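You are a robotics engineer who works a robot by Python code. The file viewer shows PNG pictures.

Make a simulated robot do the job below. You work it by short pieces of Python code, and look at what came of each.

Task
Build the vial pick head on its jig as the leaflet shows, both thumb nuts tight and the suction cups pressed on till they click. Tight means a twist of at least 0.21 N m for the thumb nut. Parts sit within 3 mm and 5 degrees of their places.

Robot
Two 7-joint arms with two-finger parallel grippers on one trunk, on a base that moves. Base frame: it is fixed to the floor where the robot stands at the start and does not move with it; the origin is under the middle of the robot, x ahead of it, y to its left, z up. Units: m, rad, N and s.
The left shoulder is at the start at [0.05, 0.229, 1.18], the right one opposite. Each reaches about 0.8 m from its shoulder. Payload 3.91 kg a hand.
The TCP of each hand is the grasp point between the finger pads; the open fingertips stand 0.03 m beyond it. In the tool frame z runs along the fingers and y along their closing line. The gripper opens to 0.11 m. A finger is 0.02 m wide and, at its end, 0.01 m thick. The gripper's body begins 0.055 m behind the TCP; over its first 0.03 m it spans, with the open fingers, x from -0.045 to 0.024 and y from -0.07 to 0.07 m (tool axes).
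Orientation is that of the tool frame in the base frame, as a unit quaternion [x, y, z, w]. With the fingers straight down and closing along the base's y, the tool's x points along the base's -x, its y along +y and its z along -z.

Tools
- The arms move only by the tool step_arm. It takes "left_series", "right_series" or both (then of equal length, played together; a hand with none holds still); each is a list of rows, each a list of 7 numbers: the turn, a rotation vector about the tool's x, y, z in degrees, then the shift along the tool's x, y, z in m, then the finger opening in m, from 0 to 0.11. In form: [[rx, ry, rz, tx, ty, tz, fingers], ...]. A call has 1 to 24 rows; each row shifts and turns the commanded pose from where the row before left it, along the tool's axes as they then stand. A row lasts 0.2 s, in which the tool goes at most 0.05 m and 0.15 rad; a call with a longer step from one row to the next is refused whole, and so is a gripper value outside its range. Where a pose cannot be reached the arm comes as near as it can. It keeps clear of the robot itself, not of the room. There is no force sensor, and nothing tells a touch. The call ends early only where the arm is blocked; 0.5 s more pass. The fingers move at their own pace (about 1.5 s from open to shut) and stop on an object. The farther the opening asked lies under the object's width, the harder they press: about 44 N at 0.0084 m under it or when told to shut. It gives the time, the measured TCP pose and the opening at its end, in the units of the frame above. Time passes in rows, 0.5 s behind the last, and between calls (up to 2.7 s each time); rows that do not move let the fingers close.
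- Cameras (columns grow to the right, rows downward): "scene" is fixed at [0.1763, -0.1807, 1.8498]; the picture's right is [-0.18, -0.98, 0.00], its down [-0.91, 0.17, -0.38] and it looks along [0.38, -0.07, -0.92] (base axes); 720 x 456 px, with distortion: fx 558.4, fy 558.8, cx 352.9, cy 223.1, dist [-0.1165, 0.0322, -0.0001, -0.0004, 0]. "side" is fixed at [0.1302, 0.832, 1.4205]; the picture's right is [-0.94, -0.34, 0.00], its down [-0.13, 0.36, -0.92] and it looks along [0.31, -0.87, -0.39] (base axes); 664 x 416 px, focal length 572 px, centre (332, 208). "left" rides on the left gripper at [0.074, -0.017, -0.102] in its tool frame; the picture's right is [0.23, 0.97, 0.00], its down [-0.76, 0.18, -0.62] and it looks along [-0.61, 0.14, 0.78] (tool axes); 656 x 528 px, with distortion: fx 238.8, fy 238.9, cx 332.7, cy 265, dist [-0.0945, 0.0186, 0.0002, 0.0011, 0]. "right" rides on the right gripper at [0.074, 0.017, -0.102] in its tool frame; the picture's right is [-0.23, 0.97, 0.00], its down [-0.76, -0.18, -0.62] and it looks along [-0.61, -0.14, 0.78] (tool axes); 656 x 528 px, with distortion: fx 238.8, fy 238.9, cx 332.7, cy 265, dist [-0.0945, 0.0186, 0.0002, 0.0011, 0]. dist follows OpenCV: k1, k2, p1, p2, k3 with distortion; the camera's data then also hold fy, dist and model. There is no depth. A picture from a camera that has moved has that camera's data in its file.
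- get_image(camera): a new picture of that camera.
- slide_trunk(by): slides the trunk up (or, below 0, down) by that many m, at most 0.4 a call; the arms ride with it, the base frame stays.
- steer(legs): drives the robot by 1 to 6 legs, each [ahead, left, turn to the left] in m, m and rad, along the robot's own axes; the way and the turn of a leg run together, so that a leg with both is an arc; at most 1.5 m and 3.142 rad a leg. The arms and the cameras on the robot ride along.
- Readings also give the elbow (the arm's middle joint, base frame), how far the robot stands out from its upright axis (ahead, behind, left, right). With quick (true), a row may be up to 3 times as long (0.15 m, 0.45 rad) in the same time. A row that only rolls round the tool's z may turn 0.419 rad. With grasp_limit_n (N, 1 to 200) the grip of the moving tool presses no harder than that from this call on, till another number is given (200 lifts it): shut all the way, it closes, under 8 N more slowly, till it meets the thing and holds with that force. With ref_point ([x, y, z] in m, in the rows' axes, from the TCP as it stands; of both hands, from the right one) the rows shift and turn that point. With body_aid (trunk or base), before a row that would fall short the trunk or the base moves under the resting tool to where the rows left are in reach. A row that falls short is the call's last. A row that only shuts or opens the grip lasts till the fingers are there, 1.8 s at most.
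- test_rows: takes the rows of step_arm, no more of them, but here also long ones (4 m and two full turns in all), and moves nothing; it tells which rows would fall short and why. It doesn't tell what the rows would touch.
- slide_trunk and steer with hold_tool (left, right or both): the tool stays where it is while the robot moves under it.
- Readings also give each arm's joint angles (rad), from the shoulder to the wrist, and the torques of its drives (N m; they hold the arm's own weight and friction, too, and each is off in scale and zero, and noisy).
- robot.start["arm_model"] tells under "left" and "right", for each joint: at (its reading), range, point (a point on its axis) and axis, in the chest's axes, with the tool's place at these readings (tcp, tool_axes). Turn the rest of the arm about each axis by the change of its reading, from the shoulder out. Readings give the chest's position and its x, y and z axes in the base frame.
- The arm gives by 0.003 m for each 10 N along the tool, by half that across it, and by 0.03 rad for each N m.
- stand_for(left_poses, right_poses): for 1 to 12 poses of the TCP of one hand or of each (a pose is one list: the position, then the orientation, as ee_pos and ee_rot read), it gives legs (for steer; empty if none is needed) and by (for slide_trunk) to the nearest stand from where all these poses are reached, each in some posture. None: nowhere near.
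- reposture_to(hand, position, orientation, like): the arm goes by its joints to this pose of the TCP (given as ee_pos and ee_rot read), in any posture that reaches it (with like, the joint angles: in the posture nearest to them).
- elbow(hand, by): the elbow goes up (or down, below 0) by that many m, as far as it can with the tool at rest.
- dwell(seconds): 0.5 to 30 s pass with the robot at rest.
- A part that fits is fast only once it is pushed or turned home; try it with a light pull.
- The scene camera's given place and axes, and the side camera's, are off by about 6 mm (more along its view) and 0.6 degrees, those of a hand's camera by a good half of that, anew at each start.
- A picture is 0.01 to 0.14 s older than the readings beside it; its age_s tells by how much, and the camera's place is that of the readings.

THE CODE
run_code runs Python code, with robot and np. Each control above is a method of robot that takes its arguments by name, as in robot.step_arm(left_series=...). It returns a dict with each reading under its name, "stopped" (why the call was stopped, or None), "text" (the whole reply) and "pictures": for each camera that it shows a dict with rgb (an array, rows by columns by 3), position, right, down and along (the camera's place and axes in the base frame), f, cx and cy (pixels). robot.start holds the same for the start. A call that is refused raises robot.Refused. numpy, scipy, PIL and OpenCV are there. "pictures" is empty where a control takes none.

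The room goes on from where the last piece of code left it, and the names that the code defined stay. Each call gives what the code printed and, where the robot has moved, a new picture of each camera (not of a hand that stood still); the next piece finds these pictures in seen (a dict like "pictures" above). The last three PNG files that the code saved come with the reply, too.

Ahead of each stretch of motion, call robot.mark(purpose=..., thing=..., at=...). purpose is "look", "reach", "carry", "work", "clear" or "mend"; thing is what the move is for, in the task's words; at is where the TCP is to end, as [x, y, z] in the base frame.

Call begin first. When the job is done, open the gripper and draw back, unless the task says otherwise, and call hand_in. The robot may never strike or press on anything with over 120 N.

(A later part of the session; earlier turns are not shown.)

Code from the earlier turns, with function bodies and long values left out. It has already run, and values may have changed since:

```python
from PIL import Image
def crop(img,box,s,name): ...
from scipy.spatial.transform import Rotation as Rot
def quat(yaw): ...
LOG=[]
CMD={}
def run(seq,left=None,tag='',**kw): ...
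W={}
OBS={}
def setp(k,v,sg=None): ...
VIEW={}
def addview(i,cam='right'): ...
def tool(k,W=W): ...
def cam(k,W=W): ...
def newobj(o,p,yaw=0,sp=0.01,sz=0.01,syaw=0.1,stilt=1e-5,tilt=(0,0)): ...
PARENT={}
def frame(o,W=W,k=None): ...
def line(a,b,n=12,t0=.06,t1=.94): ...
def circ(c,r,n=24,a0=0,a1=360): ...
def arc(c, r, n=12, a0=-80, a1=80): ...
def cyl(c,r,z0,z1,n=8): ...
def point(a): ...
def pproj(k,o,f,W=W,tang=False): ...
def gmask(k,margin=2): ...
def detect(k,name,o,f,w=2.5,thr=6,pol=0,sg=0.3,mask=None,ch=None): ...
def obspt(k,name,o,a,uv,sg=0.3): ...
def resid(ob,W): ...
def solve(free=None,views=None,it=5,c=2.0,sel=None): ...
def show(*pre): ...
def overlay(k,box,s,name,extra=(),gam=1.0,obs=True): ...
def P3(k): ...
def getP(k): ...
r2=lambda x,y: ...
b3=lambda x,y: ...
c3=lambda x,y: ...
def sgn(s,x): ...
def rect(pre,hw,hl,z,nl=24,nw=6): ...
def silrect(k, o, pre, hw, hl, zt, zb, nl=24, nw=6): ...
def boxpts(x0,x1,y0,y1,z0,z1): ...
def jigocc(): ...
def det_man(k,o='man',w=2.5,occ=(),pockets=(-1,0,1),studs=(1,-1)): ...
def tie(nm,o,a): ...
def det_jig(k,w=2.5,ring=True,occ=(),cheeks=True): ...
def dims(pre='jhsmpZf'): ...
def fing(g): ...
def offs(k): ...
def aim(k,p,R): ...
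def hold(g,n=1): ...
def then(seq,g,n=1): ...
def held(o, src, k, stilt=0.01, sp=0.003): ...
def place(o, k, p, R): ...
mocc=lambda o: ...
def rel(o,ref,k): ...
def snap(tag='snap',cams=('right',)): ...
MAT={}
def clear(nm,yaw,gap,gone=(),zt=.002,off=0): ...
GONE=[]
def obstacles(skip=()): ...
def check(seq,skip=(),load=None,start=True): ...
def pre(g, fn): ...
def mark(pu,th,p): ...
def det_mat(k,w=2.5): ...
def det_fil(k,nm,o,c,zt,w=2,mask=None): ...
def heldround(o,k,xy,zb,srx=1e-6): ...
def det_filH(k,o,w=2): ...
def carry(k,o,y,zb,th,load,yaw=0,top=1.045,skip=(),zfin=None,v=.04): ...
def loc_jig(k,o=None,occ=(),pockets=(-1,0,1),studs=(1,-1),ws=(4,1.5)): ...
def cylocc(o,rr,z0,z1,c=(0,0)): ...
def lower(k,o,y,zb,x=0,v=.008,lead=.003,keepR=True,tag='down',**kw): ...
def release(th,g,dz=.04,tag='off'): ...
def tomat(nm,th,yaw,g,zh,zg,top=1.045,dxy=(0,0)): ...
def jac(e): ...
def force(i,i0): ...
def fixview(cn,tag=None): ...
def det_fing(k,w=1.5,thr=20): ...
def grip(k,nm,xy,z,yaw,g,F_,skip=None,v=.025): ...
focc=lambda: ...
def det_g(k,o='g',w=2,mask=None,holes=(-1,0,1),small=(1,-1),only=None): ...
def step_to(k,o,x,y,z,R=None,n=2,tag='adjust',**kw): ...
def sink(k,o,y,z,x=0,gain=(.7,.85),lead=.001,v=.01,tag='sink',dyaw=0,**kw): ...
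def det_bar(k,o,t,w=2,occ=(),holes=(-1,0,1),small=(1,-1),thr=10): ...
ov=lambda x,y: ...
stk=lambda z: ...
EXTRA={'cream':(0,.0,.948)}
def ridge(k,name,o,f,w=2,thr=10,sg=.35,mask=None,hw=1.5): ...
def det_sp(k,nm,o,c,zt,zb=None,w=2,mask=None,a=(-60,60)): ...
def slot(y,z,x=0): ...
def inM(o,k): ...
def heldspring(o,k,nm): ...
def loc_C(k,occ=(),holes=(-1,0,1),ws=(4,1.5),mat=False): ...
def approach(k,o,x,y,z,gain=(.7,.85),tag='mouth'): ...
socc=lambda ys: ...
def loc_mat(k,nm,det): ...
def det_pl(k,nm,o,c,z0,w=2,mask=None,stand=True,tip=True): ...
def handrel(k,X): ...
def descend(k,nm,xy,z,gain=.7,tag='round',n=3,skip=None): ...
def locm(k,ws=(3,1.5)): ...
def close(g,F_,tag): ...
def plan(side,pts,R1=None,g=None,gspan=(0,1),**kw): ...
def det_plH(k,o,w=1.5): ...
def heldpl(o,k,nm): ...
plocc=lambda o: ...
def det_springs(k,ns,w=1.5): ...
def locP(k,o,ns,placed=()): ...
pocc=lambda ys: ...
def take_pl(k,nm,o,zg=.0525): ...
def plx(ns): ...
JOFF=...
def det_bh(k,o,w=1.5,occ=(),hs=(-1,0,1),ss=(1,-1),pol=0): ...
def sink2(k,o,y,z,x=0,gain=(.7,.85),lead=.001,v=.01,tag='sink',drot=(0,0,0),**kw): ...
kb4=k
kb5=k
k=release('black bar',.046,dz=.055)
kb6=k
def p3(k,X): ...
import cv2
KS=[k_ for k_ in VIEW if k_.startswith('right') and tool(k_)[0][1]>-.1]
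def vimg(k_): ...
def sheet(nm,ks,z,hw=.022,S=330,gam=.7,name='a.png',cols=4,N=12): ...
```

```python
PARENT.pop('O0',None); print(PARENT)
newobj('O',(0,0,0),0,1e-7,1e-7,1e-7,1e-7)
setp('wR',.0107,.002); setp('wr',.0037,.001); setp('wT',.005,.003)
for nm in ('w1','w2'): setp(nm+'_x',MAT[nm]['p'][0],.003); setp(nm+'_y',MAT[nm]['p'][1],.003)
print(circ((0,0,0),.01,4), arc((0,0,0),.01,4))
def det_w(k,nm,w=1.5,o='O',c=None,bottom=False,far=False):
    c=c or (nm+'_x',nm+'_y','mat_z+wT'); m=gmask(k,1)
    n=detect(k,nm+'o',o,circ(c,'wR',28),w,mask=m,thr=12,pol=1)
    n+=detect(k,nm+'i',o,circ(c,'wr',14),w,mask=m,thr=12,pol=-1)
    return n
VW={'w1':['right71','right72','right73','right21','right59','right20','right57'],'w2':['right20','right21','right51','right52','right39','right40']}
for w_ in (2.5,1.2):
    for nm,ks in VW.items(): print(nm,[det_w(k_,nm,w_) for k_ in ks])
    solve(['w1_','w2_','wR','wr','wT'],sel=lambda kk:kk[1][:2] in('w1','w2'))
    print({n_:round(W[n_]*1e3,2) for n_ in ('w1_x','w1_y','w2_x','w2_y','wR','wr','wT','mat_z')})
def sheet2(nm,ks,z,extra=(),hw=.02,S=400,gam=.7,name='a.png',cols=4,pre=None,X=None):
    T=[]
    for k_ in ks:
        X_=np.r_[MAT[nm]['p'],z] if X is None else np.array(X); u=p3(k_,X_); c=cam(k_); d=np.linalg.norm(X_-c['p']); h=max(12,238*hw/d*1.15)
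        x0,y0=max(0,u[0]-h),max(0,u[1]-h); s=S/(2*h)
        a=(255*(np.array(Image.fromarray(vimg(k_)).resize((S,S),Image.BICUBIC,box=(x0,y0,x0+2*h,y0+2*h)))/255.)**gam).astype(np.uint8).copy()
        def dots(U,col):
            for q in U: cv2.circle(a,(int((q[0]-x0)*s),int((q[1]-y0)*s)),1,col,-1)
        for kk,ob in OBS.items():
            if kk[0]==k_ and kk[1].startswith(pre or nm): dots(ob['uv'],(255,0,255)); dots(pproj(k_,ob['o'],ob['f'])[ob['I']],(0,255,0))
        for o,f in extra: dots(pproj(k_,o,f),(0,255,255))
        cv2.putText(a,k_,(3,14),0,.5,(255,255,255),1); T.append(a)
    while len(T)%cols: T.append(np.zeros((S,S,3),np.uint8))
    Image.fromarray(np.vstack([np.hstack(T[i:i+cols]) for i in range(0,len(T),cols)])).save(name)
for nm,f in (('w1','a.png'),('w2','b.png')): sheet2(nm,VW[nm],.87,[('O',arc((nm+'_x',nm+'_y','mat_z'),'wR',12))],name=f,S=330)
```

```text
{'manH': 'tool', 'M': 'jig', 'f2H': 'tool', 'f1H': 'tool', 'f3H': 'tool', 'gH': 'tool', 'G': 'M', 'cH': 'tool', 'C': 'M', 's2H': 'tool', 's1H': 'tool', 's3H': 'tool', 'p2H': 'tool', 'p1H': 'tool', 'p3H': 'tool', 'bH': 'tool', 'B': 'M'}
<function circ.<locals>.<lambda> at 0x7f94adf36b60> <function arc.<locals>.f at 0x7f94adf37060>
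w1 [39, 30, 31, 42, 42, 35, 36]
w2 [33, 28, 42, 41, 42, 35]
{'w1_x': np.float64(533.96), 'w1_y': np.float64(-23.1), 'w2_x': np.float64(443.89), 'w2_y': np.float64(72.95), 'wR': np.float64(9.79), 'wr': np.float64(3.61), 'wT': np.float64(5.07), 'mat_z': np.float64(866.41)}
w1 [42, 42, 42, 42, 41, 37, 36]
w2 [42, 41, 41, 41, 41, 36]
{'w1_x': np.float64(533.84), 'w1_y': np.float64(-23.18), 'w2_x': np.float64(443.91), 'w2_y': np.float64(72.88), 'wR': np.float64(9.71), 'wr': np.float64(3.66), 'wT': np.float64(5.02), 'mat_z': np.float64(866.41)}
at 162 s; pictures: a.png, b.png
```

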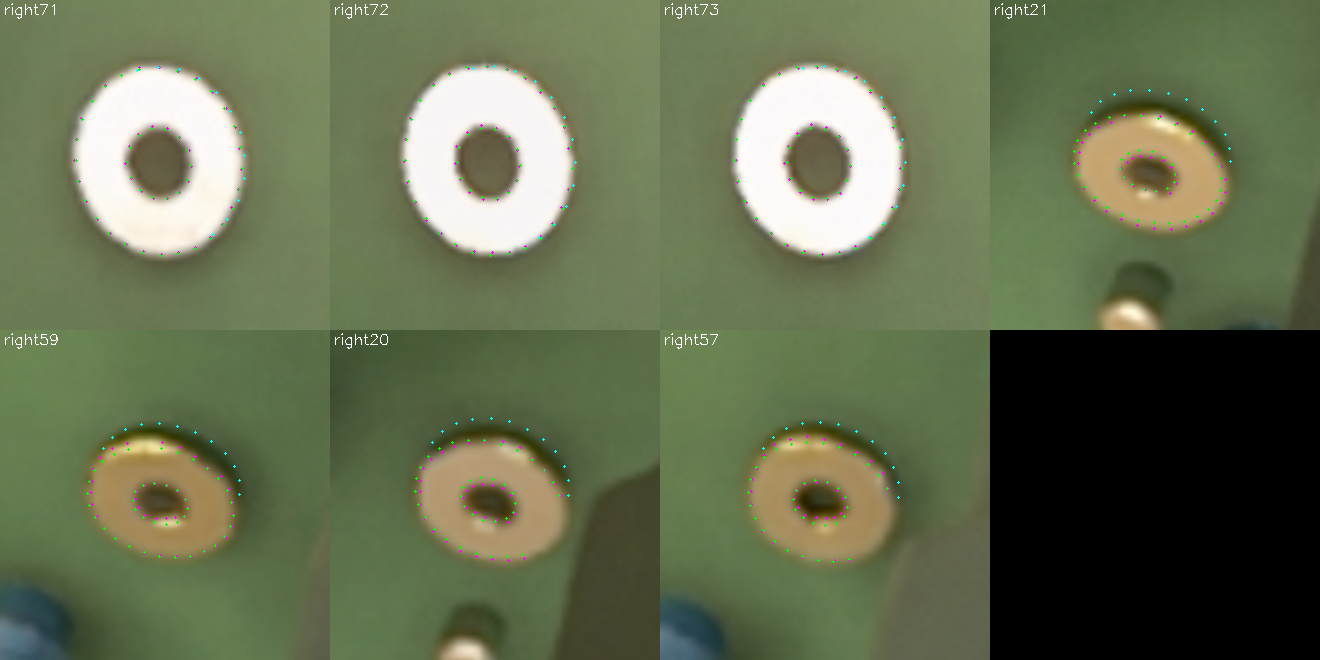

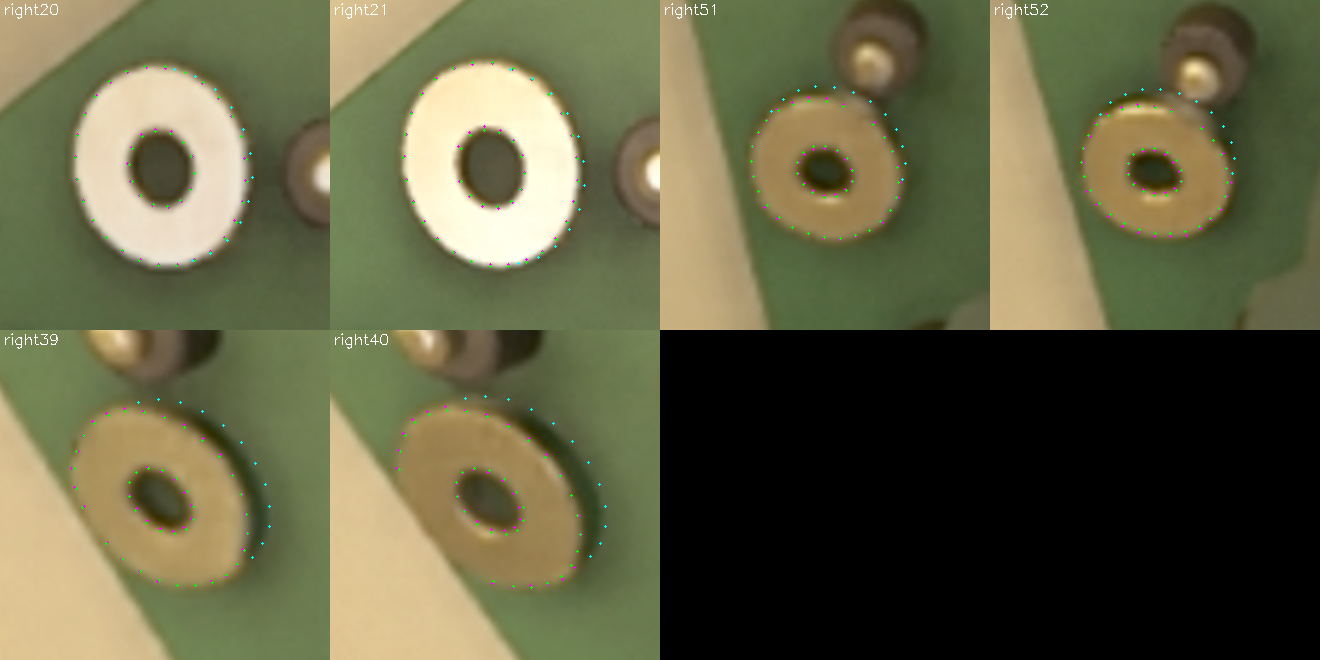

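```python
for nm in ('w1','w2'):
    MAT[nm]['p']=np.array([W[nm+'_x'],W[nm+'_y']]); MAT[nm]['r']=.010
    print(nm,[(y,clear(nm,y,.027,GONE,.0)) for y in range(30,200,10)])
for i in (20,21,39,40,51,52,57,59,71,73): r=LOG[i]['r']; R=Rot.from_quat(r['right_ee_rot']).as_matrix(); print(i,np.degrees(np.arctan2(R[1,0],R[0,0])).round(0),r['right_ee_pos'],r['right_joint angles'],r['right_elbow'],((np.array(r['right_ee_pos'])-LOG[i]['cmd'][0])*1e3).round(1),((tool(f'right{i}')[0]-LOG[i]['cmd'][0])*1e3).round(1))
print(W['fW'],W['fZ'])
```

```text
w1 [(30, (np.float64(-2.2), 'ballB')), (40, (np.float64(-1.8), 'cup1')), (50, (np.float64(-4.0), 'cup1')), (60, (np.float64(-2.8), 'ballB')), (70, (np.float64(-2.3), 'ballB')), (80, (np.float64(-3.2), 'cup1')), (90, (np.float64(-3.7), 'cup1')), (100, (np.float64(-7.7), 'cup2')), (110, (np.float64(-6.7), 'cup2')), (120, (np.float64(-6.1), 'cup2')), (130, (np.float64(-6.7), 'cup2')), (140, (np.float64(-7.7), 'cup2')), (150, (np.float64(-3.8), 'cup2')), (160, (np.float64(1.5), 'cup2')), (170, (np.float64(6.1), 'cup2')), (180, (np.float64(3.5), 'ballB')), (190, (np.float64(-0.3), 'ballB'))]
w2 [(30, (np.float64(1.9), 'pinB')), (40, (np.float64(0.8), 'pinB')), (50, (np.float64(2.3), 'cup3')), (60, (np.float64(5.8), 'cup3')), (70, (np.float64(6.0), 'pinA')), (80, (np.float64(3.1), 'pinA')), (90, (np.float64(0.1), 'pinA')), (100, (np.float64(-2.8), 'pinA')), (110, (np.float64(-5.3), 'pinA')), (120, (np.float64(-5.5), 'pinA')), (130, (np.float64(-5.5), 'pinA')), (140, (np.float64(-5.5), 'pinA')), (150, (np.float64(-5.5), 'pinA')), (160, (np.float64(-5.5), 'pinA')), (170, (np.float64(-5.5), 'pinA')), (180, (np.float64(-5.5), 'pinA')), (190, (np.float64(-3.2), 'pinA'))]
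20 163.0 [0.5247, 0.0592, 0.9413] [1.302, 0.145, -1.674, 1.634, -1.85, 1.45, -1.318] [0.4927, -0.2378, 1.1735] [-0.4  0.8  1.3] [-0.7  0.6  0.6]
21 163.0 [0.5254, 0.0584, 0.9057] [1.246, 0.14, -1.717, 1.581, -1.902, 1.384, -1.34] [0.4854, -0.2329, 1.1584] [-1.   0.5 -0. ] [-0.4 -0.4 -0.5]
39 89.0 [0.5499, 0.0145, 0.9396] [1.241, 0.279, -1.59, 1.655, -1.901, 1.487, -0.154] [0.4779, -0.2769, 1.1594] [-2.3  0.4 -0.4] [-1.1 -0.5 -1.6]
40 89.0 [0.5521, 0.0123, 0.9136] [1.204, 0.271, -1.618, 1.609, -1.93, 1.447, -0.176] [0.4762, -0.2717, 1.1482] [-1.8 -0.8  0.1] [-1.8 -1.2 -1. ]
51 100.0 [0.4908, 0.0717, 0.9449] [1.208, 0.12, -1.6, 1.71, -1.937, 1.552, -0.138] [0.4828, -0.2284, 1.146] [-1.  -2.4 -0.1] [-0.  -3.3 -0.4]
52 100.0 [0.491, 0.0761, 0.9136] [1.159, 0.103, -1.648, 1.656, -1.993, 1.487, -0.154] [0.4748, -0.2214, 1.131] [ 0.4 -0.8  1.3] [-0.7 -0.9 -0.4]
57 89.0 [0.604, 0.0106, 0.9556] [1.229, 0.234, -1.478, 1.459, -1.904, 1.545, -0.332] [0.4807, -0.2634, 1.16] [ 0.3 -1.7  0.9] [-0.3 -1.6  0.3]
59 89.0 [0.6036, 0.0111, 0.9198] [1.176, 0.22, -1.513, 1.405, -1.948, 1.478, -0.353] [0.4785, -0.2584, 1.1444] [ 0.2 -1.8  1.2] [-0.1 -2.2 -0.2]
71 158.0 [0.6019, -0.0421, 0.9553] [1.237, 0.396, -1.489, 1.585, -1.881, 1.525, -1.571] [0.4699, -0.3126, 1.1632] [-0.8  1.1  0.6] [-1.2  0.6  0.4]
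73 158.0 [0.6034, -0.0445, 0.9202] [1.189, 0.387, -1.522, 1.534, -1.925, 1.459, -1.597] [0.4648, -0.3108, 1.1521] [ 0.4 -0.4  0.7] [-0.1 -1.   0.5]
0.009657671679964966 0.029888072911455624
at 162 s; pictures: none, as the robot has not moved
```

```python
k=tomat('w1','washer',172,.027,.922,.897,top=1.05); kw0=k
print(loc_mat(k,'w1',lambda k_,w_:det_w(k_,'w1',w_)))
solve([k+'_'],[k]); X=np.r_[W['w1_x'],W['w1_y'],W['mat_z']]; print('w1 foot from tcp',handrel(k,X)*1e3, tool(k)[0], Rot.from_matrix(tool(k)[1]@quat(172).T).as_rotvec()*1e3)
overlay(k,(220,120,440,320),5,'a.png',gam=.7)
```

```text
rows 16 nearest: [('cup2', 7.8, 15), ('PL', 16.9, 3), ('stud1', 17.9, 5), ('PM', 18.8, 0)]
85 over w1 t 165.5 cmd [ 0.5346 -0.0224  0.9217] meas-cmd mm [-0.4 -1.8 -0.9] rot mrad [-0. -0. -0.] gap 0.0268
   q [1.155, 0.4, -1.566, 1.768, -1.977, 1.494, -1.613] tau [11.96, -0.84, 5.79, 2.09, -0.02, -0.05, -0.01] elbow [0.4588, -0.3107, 1.1411] chest 1.2594
w1 points 42 rms px 0.65
True
w1 foot from tcp [  0.7513   0.2718 -53.6112] [ 0.5339 -0.0242  0.92  ] [ 4.3153 -1.0404 -0.919 ]
at 166 s; pictures: scene, right, side, a.png
```

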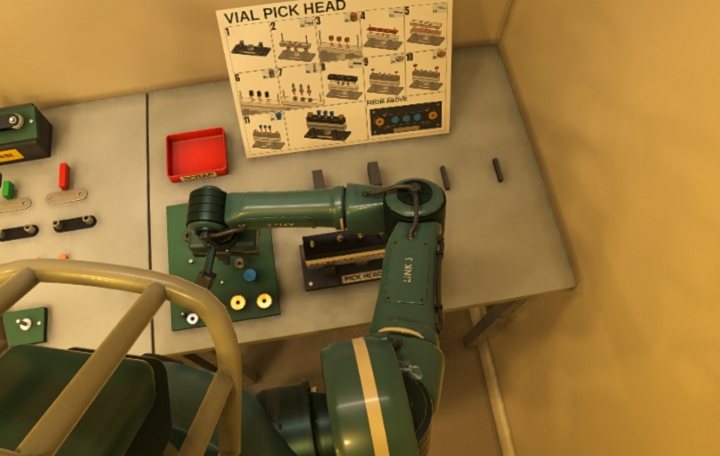

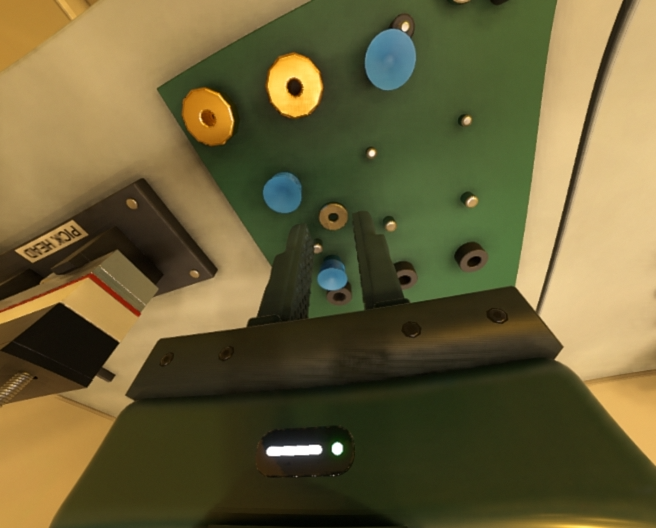

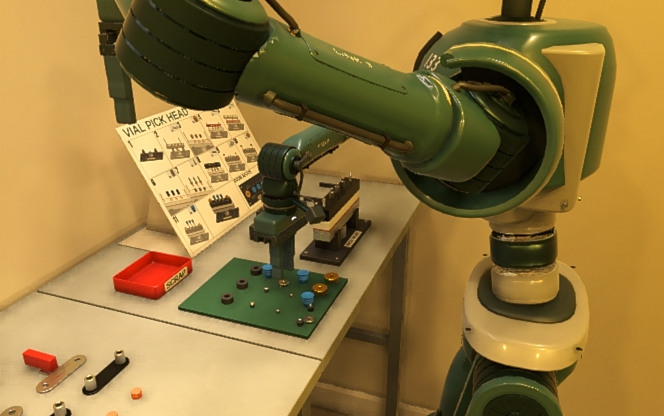

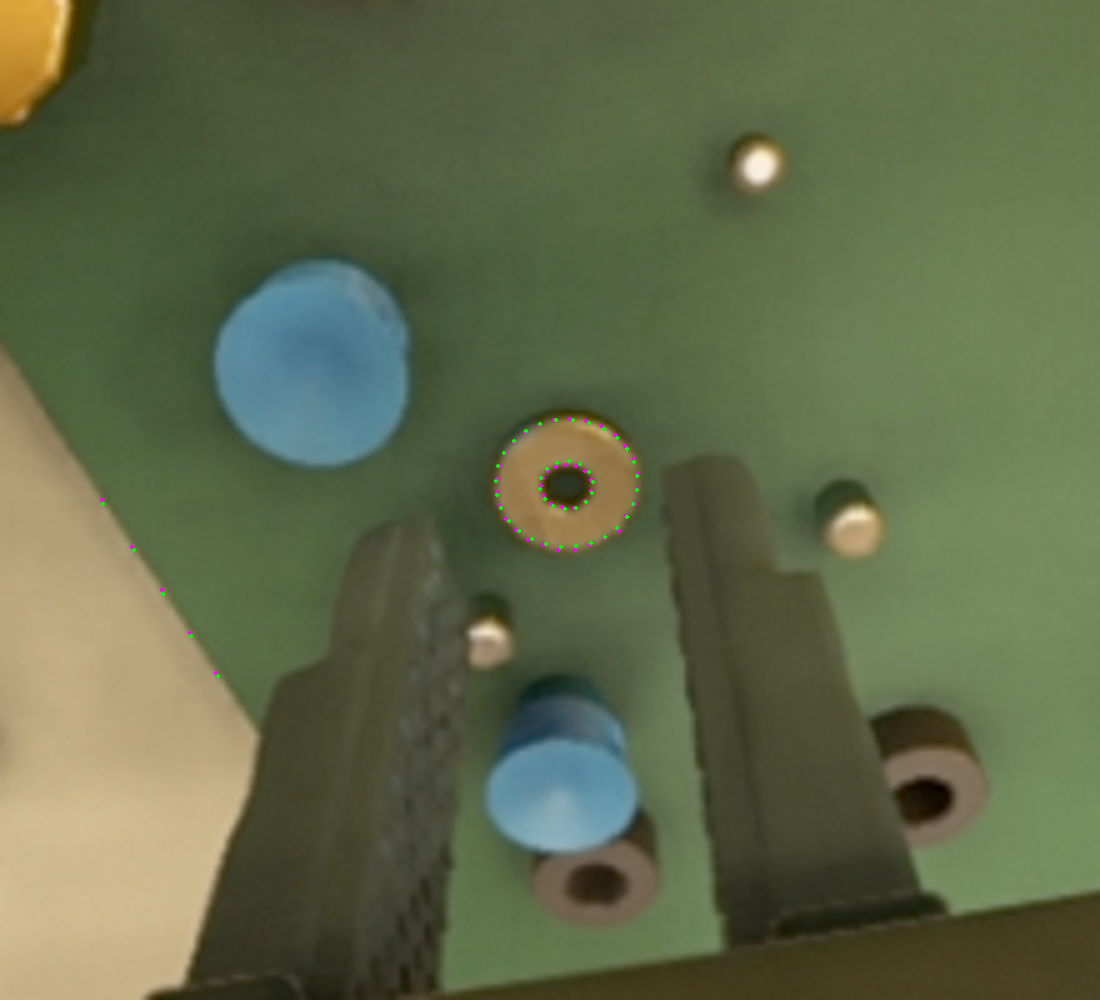

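```python
k=descend(k,'w1',X[:2],W['mat_z']+.0302,gain=.6,n=4); kw1=k
force(len(LOG)-1,85)
print(loc_mat(k,'w1',lambda k_,w_:det_w(k_,'w1',w_)))
solve([k+'_'],[k]); print('w1 foot from tcp',handrel(k,X)*1e3, tool(k)[0], Rot.from_matrix(tool(k)[1]@quat(172).T).as_rotvec()*1e3)
overlay(k,(270,180,400,290),9,'a.png',gam=.7)
```

```text
shift mm [ -0.06   0.61 -23.41]
rows 4 nearest: [('ballB', 5.6, 2), ('cup2', 7.5, 1), ('stud1', 57.1, 0)]
86 round w1 t 166.6 cmd [ 0.5346 -0.0218  0.8983] meas-cmd mm [-0.3 -0.8  0.4] rot mrad [-0. -0. -3.] gap 0.0268
   q [1.124, 0.387, -1.59, 1.728, -2.011, 1.454, -1.625] tau [11.81, -0.31, 5.85, 2.37, -0.02, -0.09, -0.03] elbow [0.4617, -0.3094, 1.1304] chest 1.2594
force on tool N [-0.  -0.1  0.1] rest [-0.13  0.57  0.06  0.27 -0.   -0.02 -0.02] dtau7 -0.02
w1 points 42 rms px 0.66
True
w1 foot from tcp [ -0.2981   0.2071 -31.7382] [ 0.5341 -0.023   0.8981] [ 3.6675  0.1472 -0.8457]
at 167 s; pictures: scene, right, side, a.png
```

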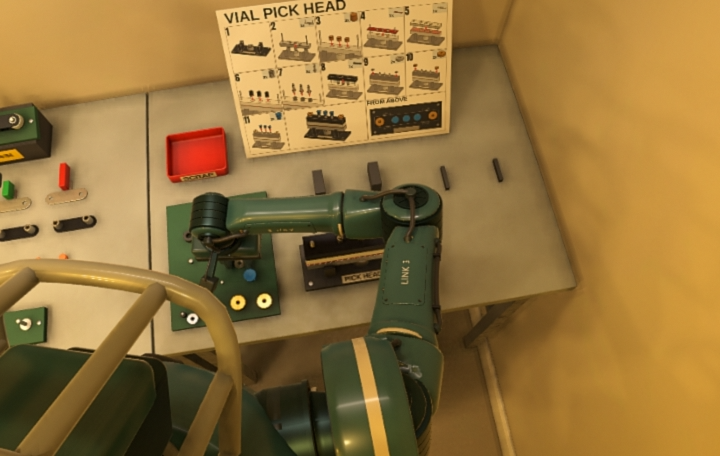

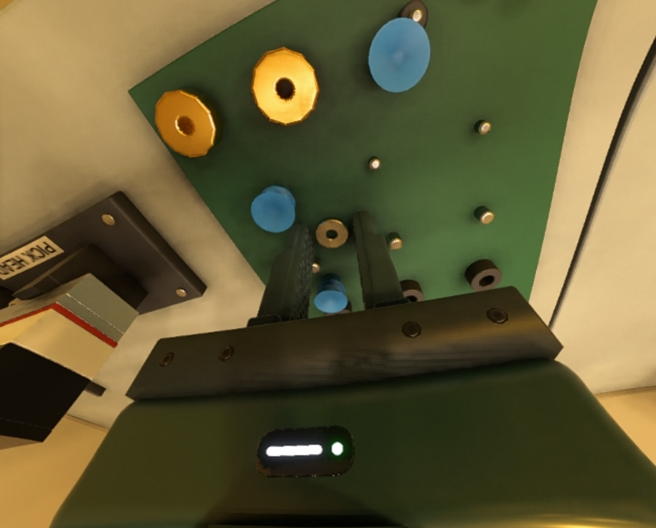

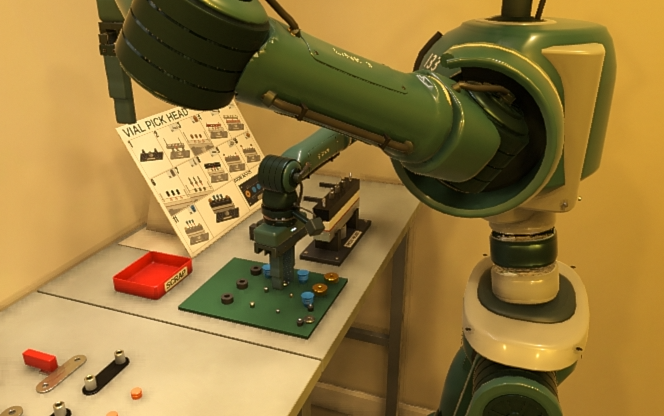

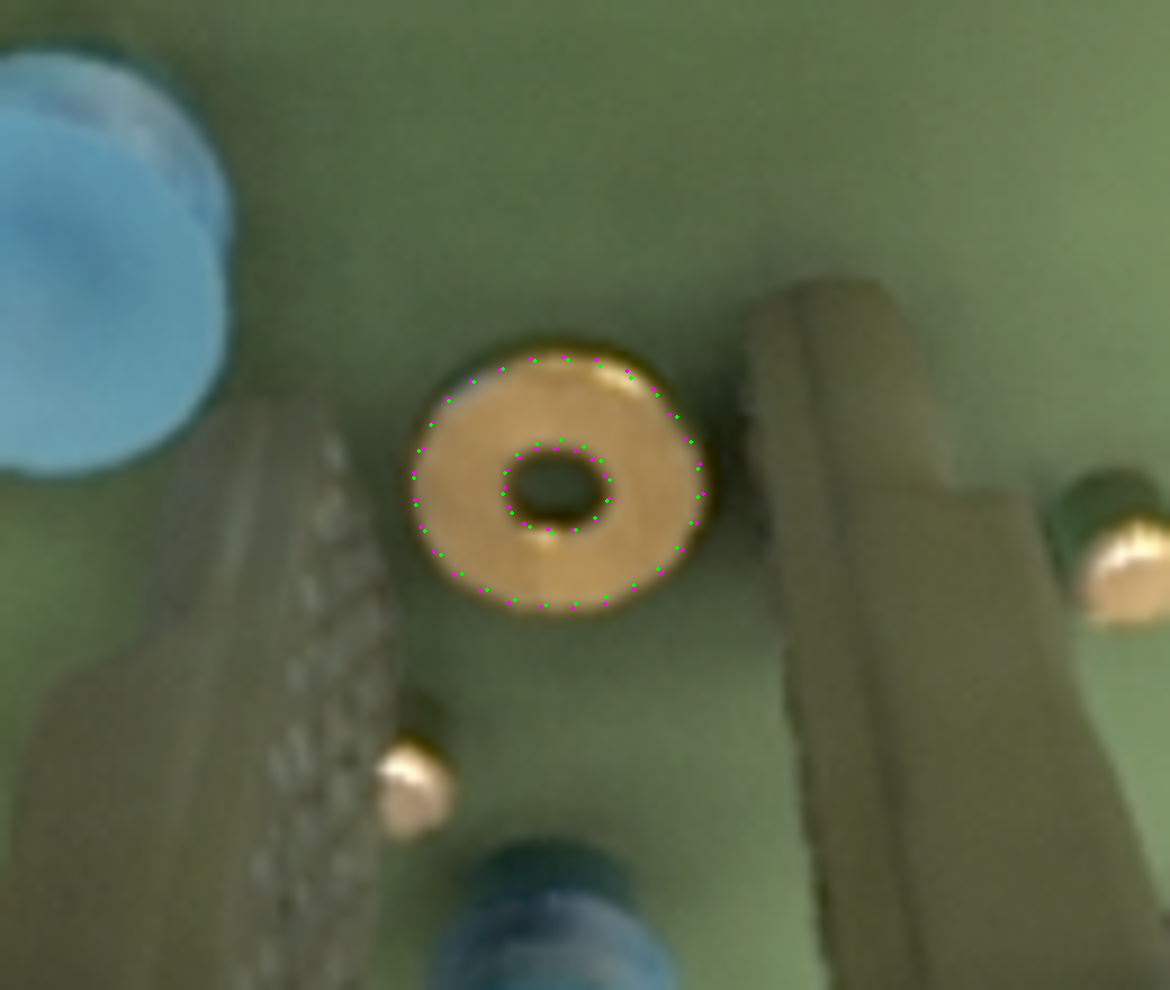

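```python
p0,R0,g0=CMD['right']; p1=p0+[0,0,-.0012]
run([(p1,R0,g0),(p1,R0,.011)],tag='grip w1',grasp_limit_n=20); k=addview(len(LOG)-1); kw2=k
force(len(LOG)-1,86)
locm(k); print('w1 foot from tcp',handrel(k,X)*1e3)
heldround('w1H',k,X[:2],W['mat_z'])
for w_ in (2.5,1.2): det_w(k,'wh',w_,o='w1H',c=(0,0,'wT')); solve(['w1H_'],[k],sel=lambda kk:kk[1][:2]=='wh')
print({n_:round(W[n_]*1e3,2) for n_ in W if n_.startswith('w1H_')})
overlay(k,(270,180,400,290),9,'a.png',gam=.7)
```

```text
87 grip w1 t 167.8 cmd [ 0.5346 -0.0218  0.8971] meas-cmd mm [-0.3 -0.9  1.5] rot mrad [-0. -0. -3.] gap 0.0188
   q [1.124, 0.387, -1.592, 1.726, -2.012, 1.454, -1.625] tau [11.05, -0.99, 5.12, 1.82, 0.01, -0.07, -0.03] elbow [0.4585, -0.3087, 1.1301] chest 1.2594
force on tool N [ 0.2 -0.1  2.3] rest [ 0.09 -0.8  -0.05 -0.32 -0.    0.03 -0.  ] dtau7 0.0
w1 foot from tcp [ -0.3608   0.4129 -31.4237]
seat before closing mm [ -0.36   0.41 -31.42]
{'w1H_x': np.float64(0.08), 'w1H_y': np.float64(-0.1), 'w1H_z': np.float64(-31.27), 'w1H_yaw': 0.0, 'w1H_rx': -0.65, 'w1H_ry': 0.0}
at 168 s; pictures: scene, right, side, a.png
```

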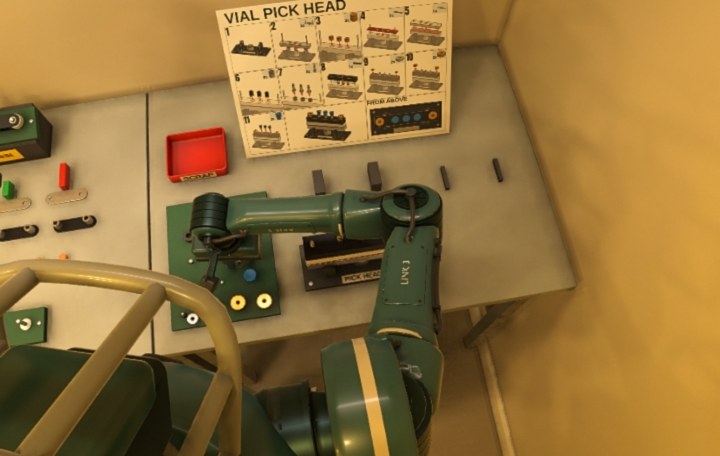

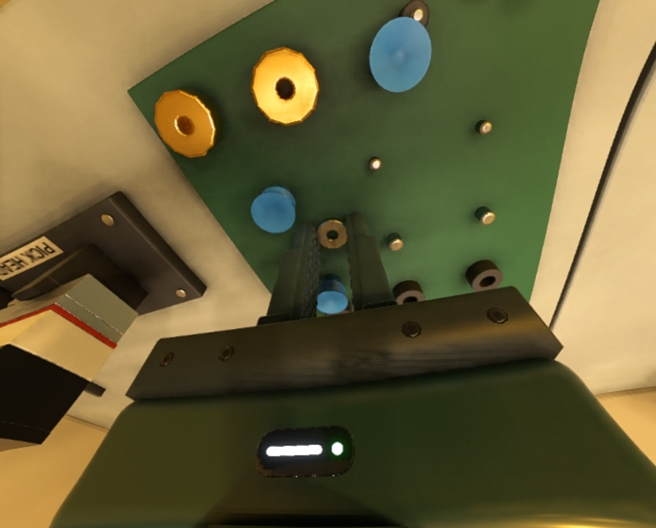

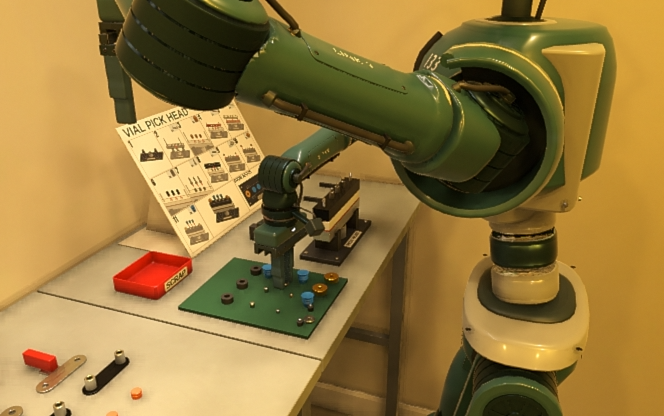

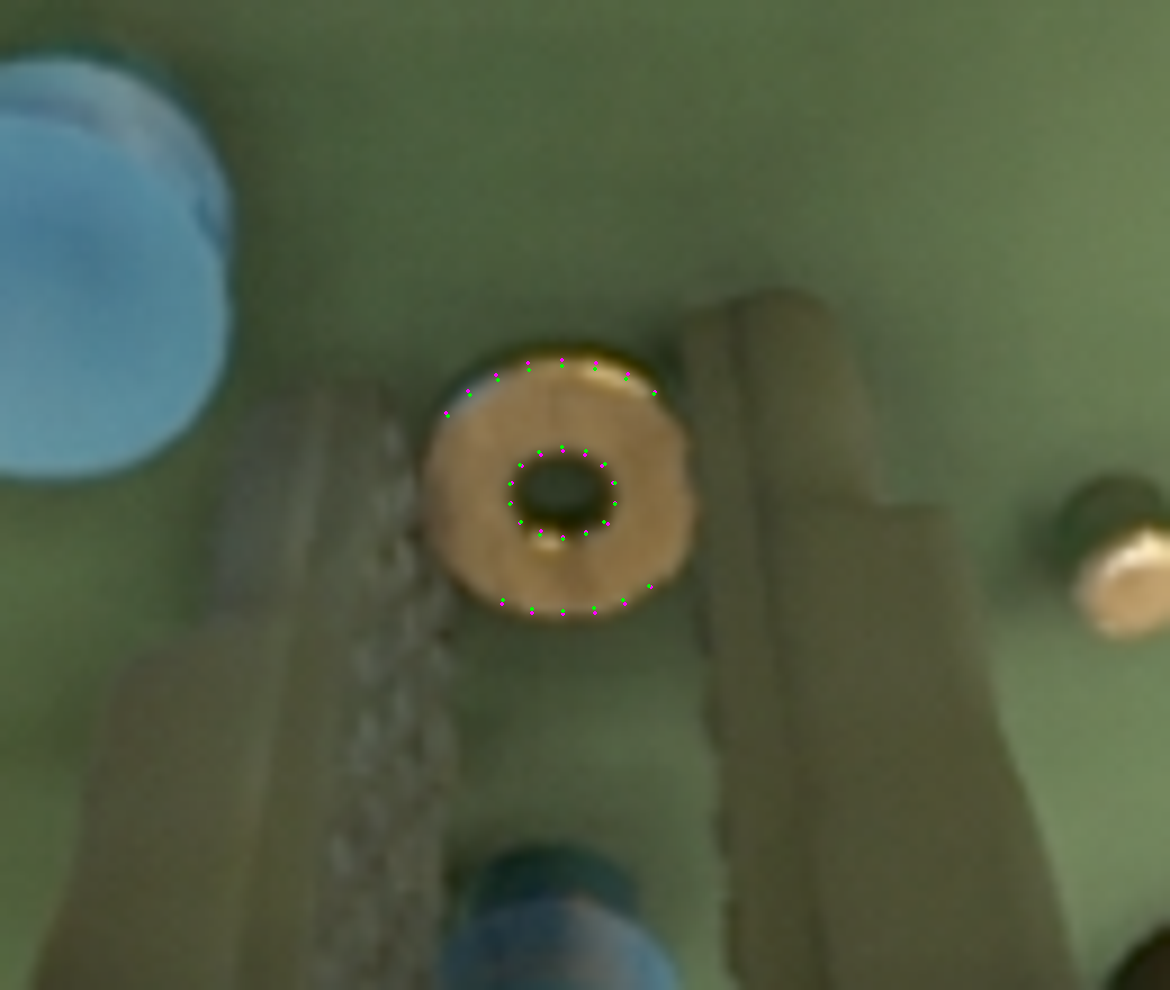

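```python
GONE.append('w1'); EXTRA.pop('SR',None); EXTRA.pop('SM',None)
JOFF=(np.array([-.0012,-.0007,0.]),JOFF[1])
zB=W['B_z']
k=carry(k,'w1H',-W['sY'],W['sH']+.0035,'washer',(.0105,.0105,.0314),top=1.05,skip=('stud-1',),zfin=zB); kw3=k
def loc_B(k,occ=(),ws=(3,1.5),stud=False,free=()):
    for w_ in ws:
        det_jig(k,w_,ring=False,occ=stk(.047)+list(occ)); det_bar(k,'B','b',w_,holes=(),small=(),occ=occ)
        if stud: detect(k,'stop','M',circ((0,'sY','sH'),'sTr',16),min(w_,2.5),thr=20,sg=.5)
        solve([k+'_']+list(free),[k],sel=lambda kk:kk[1][0] in 'jbs')
def res(k):
    print([(kk[1],len(ob['I']),round(float(resid(ob,W).mean()),2),round(float(resid(ob,W).std()),2)) for kk,ob in OBS.items() if kk[0]==k])
occW=lambda o:cylocc(o,.011,0,.005)
loc_B(k,occW('w1H'))
for w_ in (2,1.2): det_w(k,'wh',w_,o='w1H',c=(0,0,'wT'))
res(k); print(inM('w1H',k)*1e3)
overlay(k,(220,20,440,300),4.5,'a.png',gam=.7)
```

```text
rows 18 nearest: [('ballB', 5.9, 0), ('cup2', 7.7, 0), ('PL', 18.1, 11), ('stud1', 20.1, 9)]
88 washer hover t 171.8 cmd [ 0.5028 -0.3275  1.0283] meas-cmd mm [-2.3 -1.9 -1.2] rot mrad [-5. -6.  1.] gap 0.0188
   q [1.119, 1.386, -1.225, 2.122, -1.695, 1.527, -0.827] tau [6.92, 4.04, 5.74, 0.91, -0.02, -0.09, 0.0] elbow [0.2647, -0.5135, 1.2336] chest 1.2594
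[('jx+', 16, 0.04, 0.09), ('jy-', 2, 0.19, 0.19), ('js1-1', 10, 0.12, 0.21), ('bx+', 4, 0.05, 0.04), ('bx-', 13, 0.02, 0.12), ('who', 7, 0.5, 0.56), ('whi', 14, -0.11, 0.46)]
[  0.1145 -82.6096  67.9944]
at 172 s; pictures: scene, right, side, a.png
```

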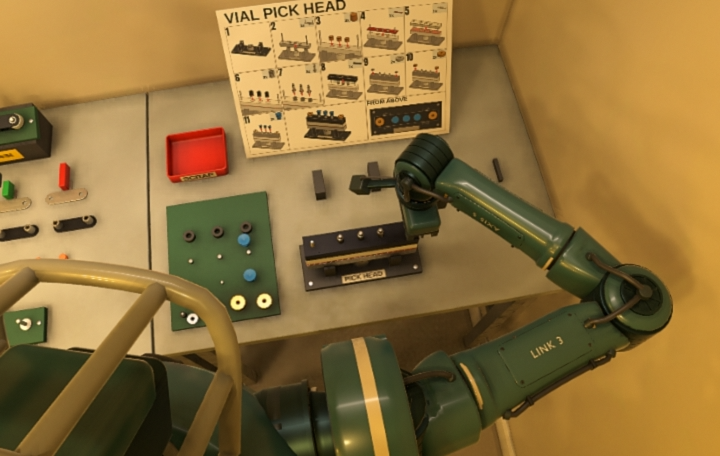

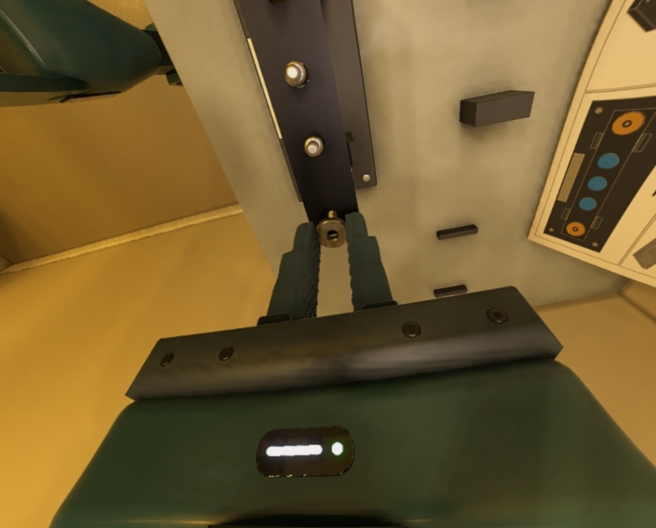

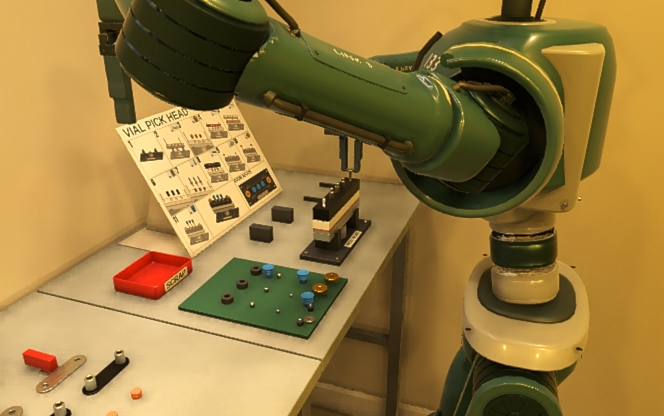

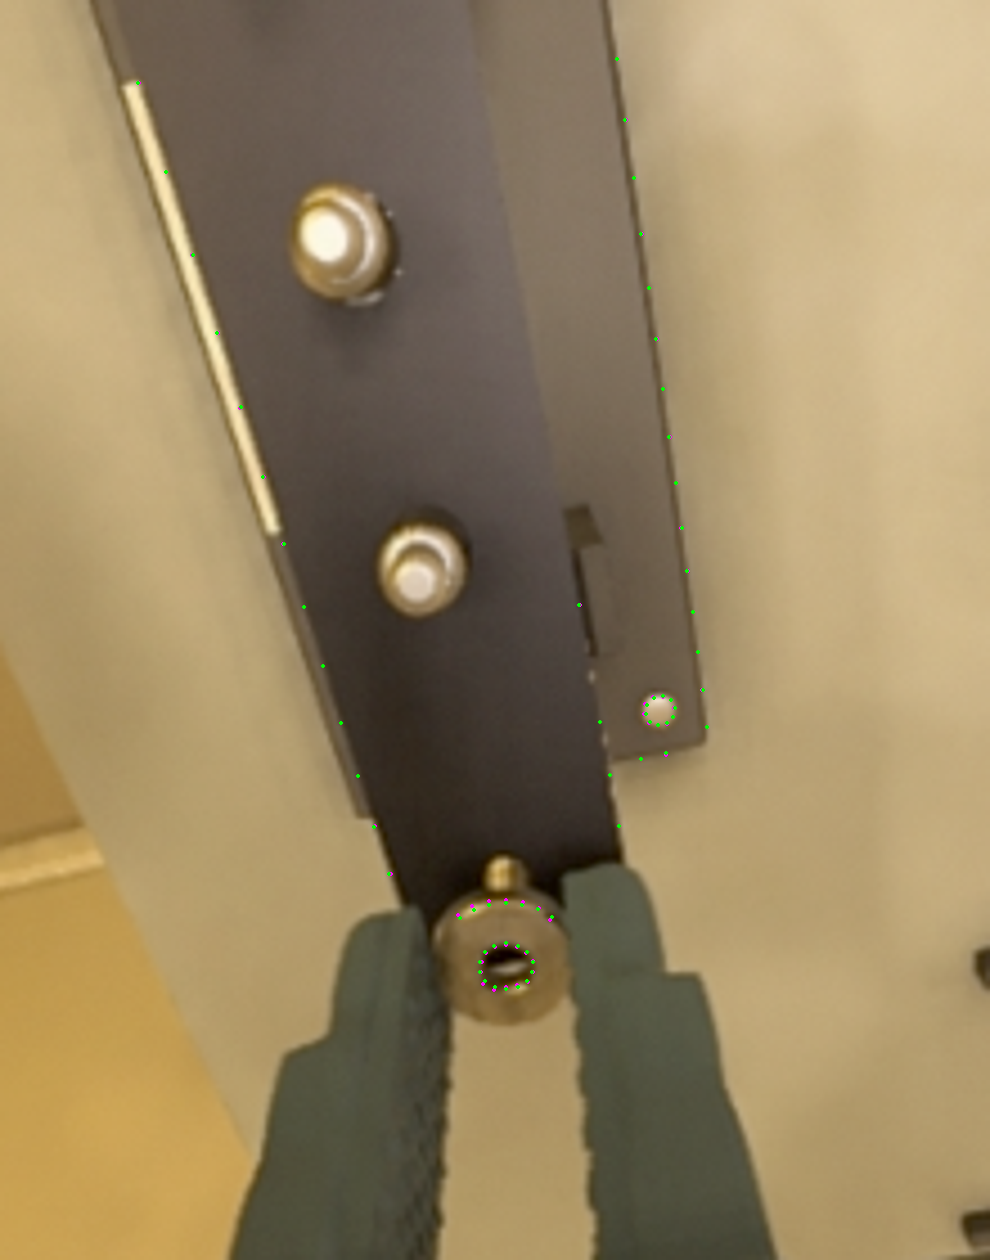

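```python
for n_,y in (('R',-1),('M',0),('L',1)): setp('T'+n_+'_x',.001,.0005); setp('T'+n_+'_y',y*.0341,.0005)
setp('Tz',.0696,.002); setp('Tr',.002,.001); setp('Sz',.061,.002); setp('Sr',.005,.0005)
def det_T(k,w=2,ns='RML',sh=True):
    m=gmask(k,1); n=0
    for n_ in ns:
        p,R=frame('M'); X=p+R@[0,W[f'T{n_}_y'],.0696]; d=cam(k)['p']-X; el=np.degrees(np.arcsin(d[2]/np.linalg.norm(d)))
        if el>66: n+=detect(k,'sT'+n_,'M',circ((f'T{n_}_x',f'T{n_}_y','Tz'),'Tr',12),min(w,1.5),mask=m,thr=10,pol=1,sg=.4)
    return n
for w_ in (2,1.2):
    print([det_T(k_,w_) for k_ in (kb4,kb5,kb6,kw3)])
    solve(['TR_','TM_','TL_','Tz','Tr',kw3+'_'],[kb4,kb5,kb6,kw3],sel=lambda kk:kk[1][0] in 'jbs')
print({n_:round(W[n_]*1e3,2) for n_ in W if n_[0]=='T'})
res(k); print(inM('w1H',k)*1e3)
ex=lambda s:[('M',cyl((0,f'{s}*sY',0),.003,'B_z','sH')),('M',circ((0,f'{s}*sY','sH'),.002,10)),('B',circ((0,f'{s}*sY',0),'br',16))]
overlay(k,(290,120,380,260),9,'a.png',gam=.6,extra=ex(-1)[1:]+[('M',circ((f'T{n_}_x',f'T{n_}_y','Sz'),'Sr',16)) for n_ in 'RM'])
crop(robot.get_image(camera='side')['pictures']['side']['rgb'],(320,150,380,210),14,'b.png')
```

```text
[9, 0, 7, 20]
[11, 0, 7, 18]
{'TR_x': np.float64(0.81), 'TR_y': np.float64(-34.39), 'TM_x': np.float64(1.1), 'TM_y': np.float64(0.36), 'TL_x': np.float64(0.21), 'TL_y': np.float64(34.25), 'Tz': np.float64(70.13), 'Tr': np.float64(2.11)}
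[('jx+', 16, 0.04, 0.09), ('jy-', 2, 0.2, 0.19), ('js1-1', 10, 0.12, 0.21), ('bx+', 4, 0.05, 0.04), ('bx-', 13, 0.02, 0.12), ('who', 7, 0.5, 0.56), ('whi', 14, -0.11, 0.46), ('sTR', 6, -0.12, 0.3), ('sTM', 12, -0.17, 0.43)]
[  0.1176 -82.6266  67.9964]
at 172 s; pictures: a.png, b.png
```

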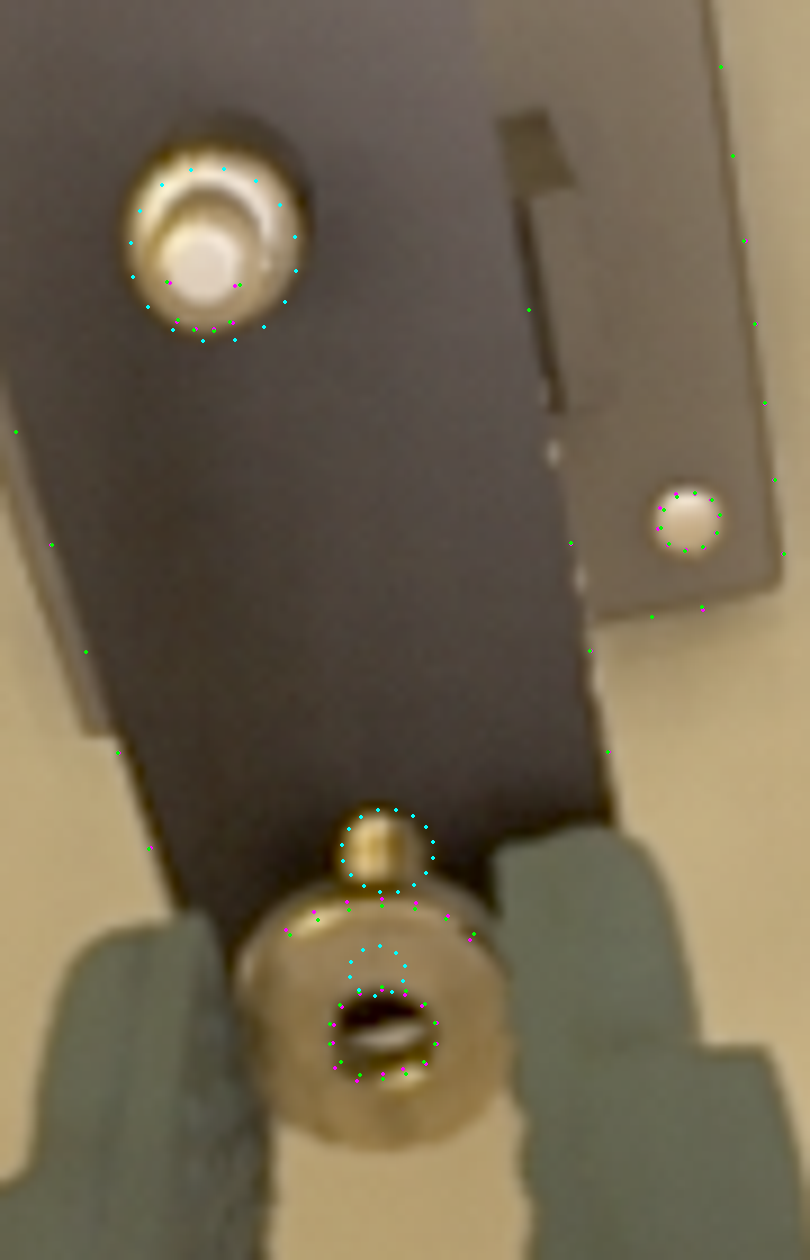

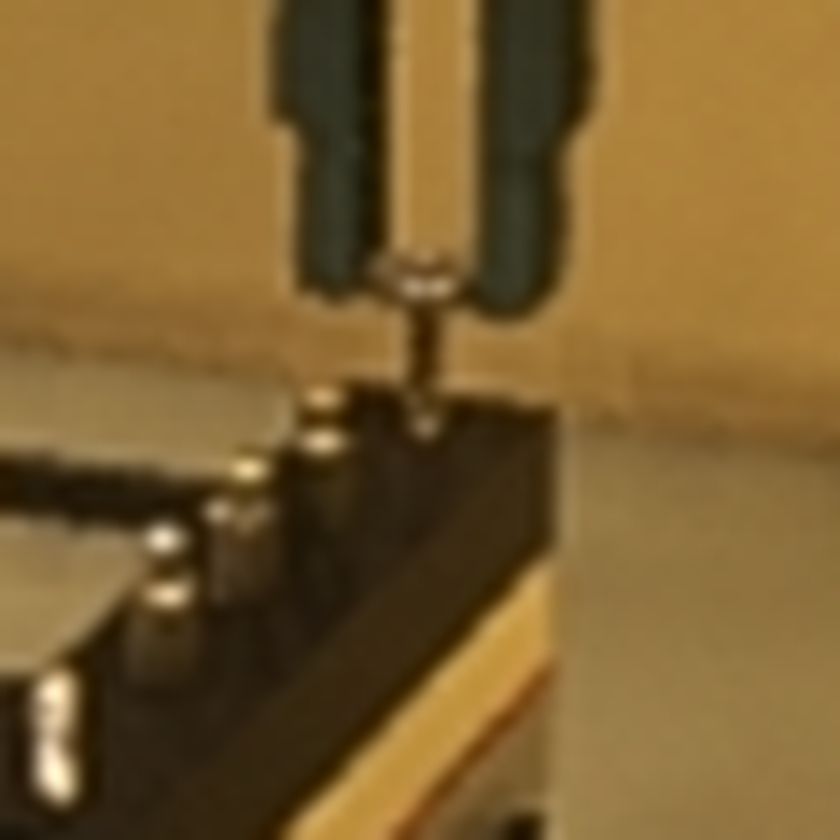

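```python
for kk in [kk for kk in OBS if kk[1]=='sTR']: del OBS[kk]
W['TR_y']=-.0335
k=sink2(k,'w1H',-W['sY'],.0595,x=0,gain=(.5,.8),v=.005,drot=(.002,.002,0)); kw4=k
force(len(LOG)-1,88)
loc_B(k,occW('w1H'))
for w_ in (2,1.2): det_w(k,'wh',w_,o='w1H',c=(0,0,'wT'))
res(k); print(inM('w1H',k)*1e3)
overlay(k,(290,170,380,270),10,'a.png',gam=.6,extra=ex(-1)[1:])
```

```text
shift mm [-0.05  0.45 -8.5 ]
89 sink t 172.7 cmd [ 0.5028 -0.327   1.0198] meas-cmd mm [-2.2  0.2  0.3] rot mrad [-1.  0.  0.] gap 0.0188
   q [1.105, 1.381, -1.234, 2.115, -1.705, 1.515, -0.826] tau [6.77, 3.29, 5.65, 0.55, 0.18, 0.07, -0.05] elbow [0.2659, -0.5132, 1.2311] chest 1.2594
force on tool N [ 1.1 -0.2 -0.1] rest [ 0.08 -0.78  0.12 -0.62  0.02  0.03 -0.05] dtau7 -0.05
[('jx+', 16, 0.08, 0.07), ('jy-', 2, 0.1, 0.13), ('js1-1', 10, 0.22, 0.25), ('bx+', 6, 0.07, 0.41), ('bx-', 11, 0.02, 0.14), ('who', 8, 0.39, 0.67), ('whi', 14, -0.06, 0.46)]
[ -0.2519 -81.8893  60.9515]
at 173 s; pictures: scene, right, side, a.png
```

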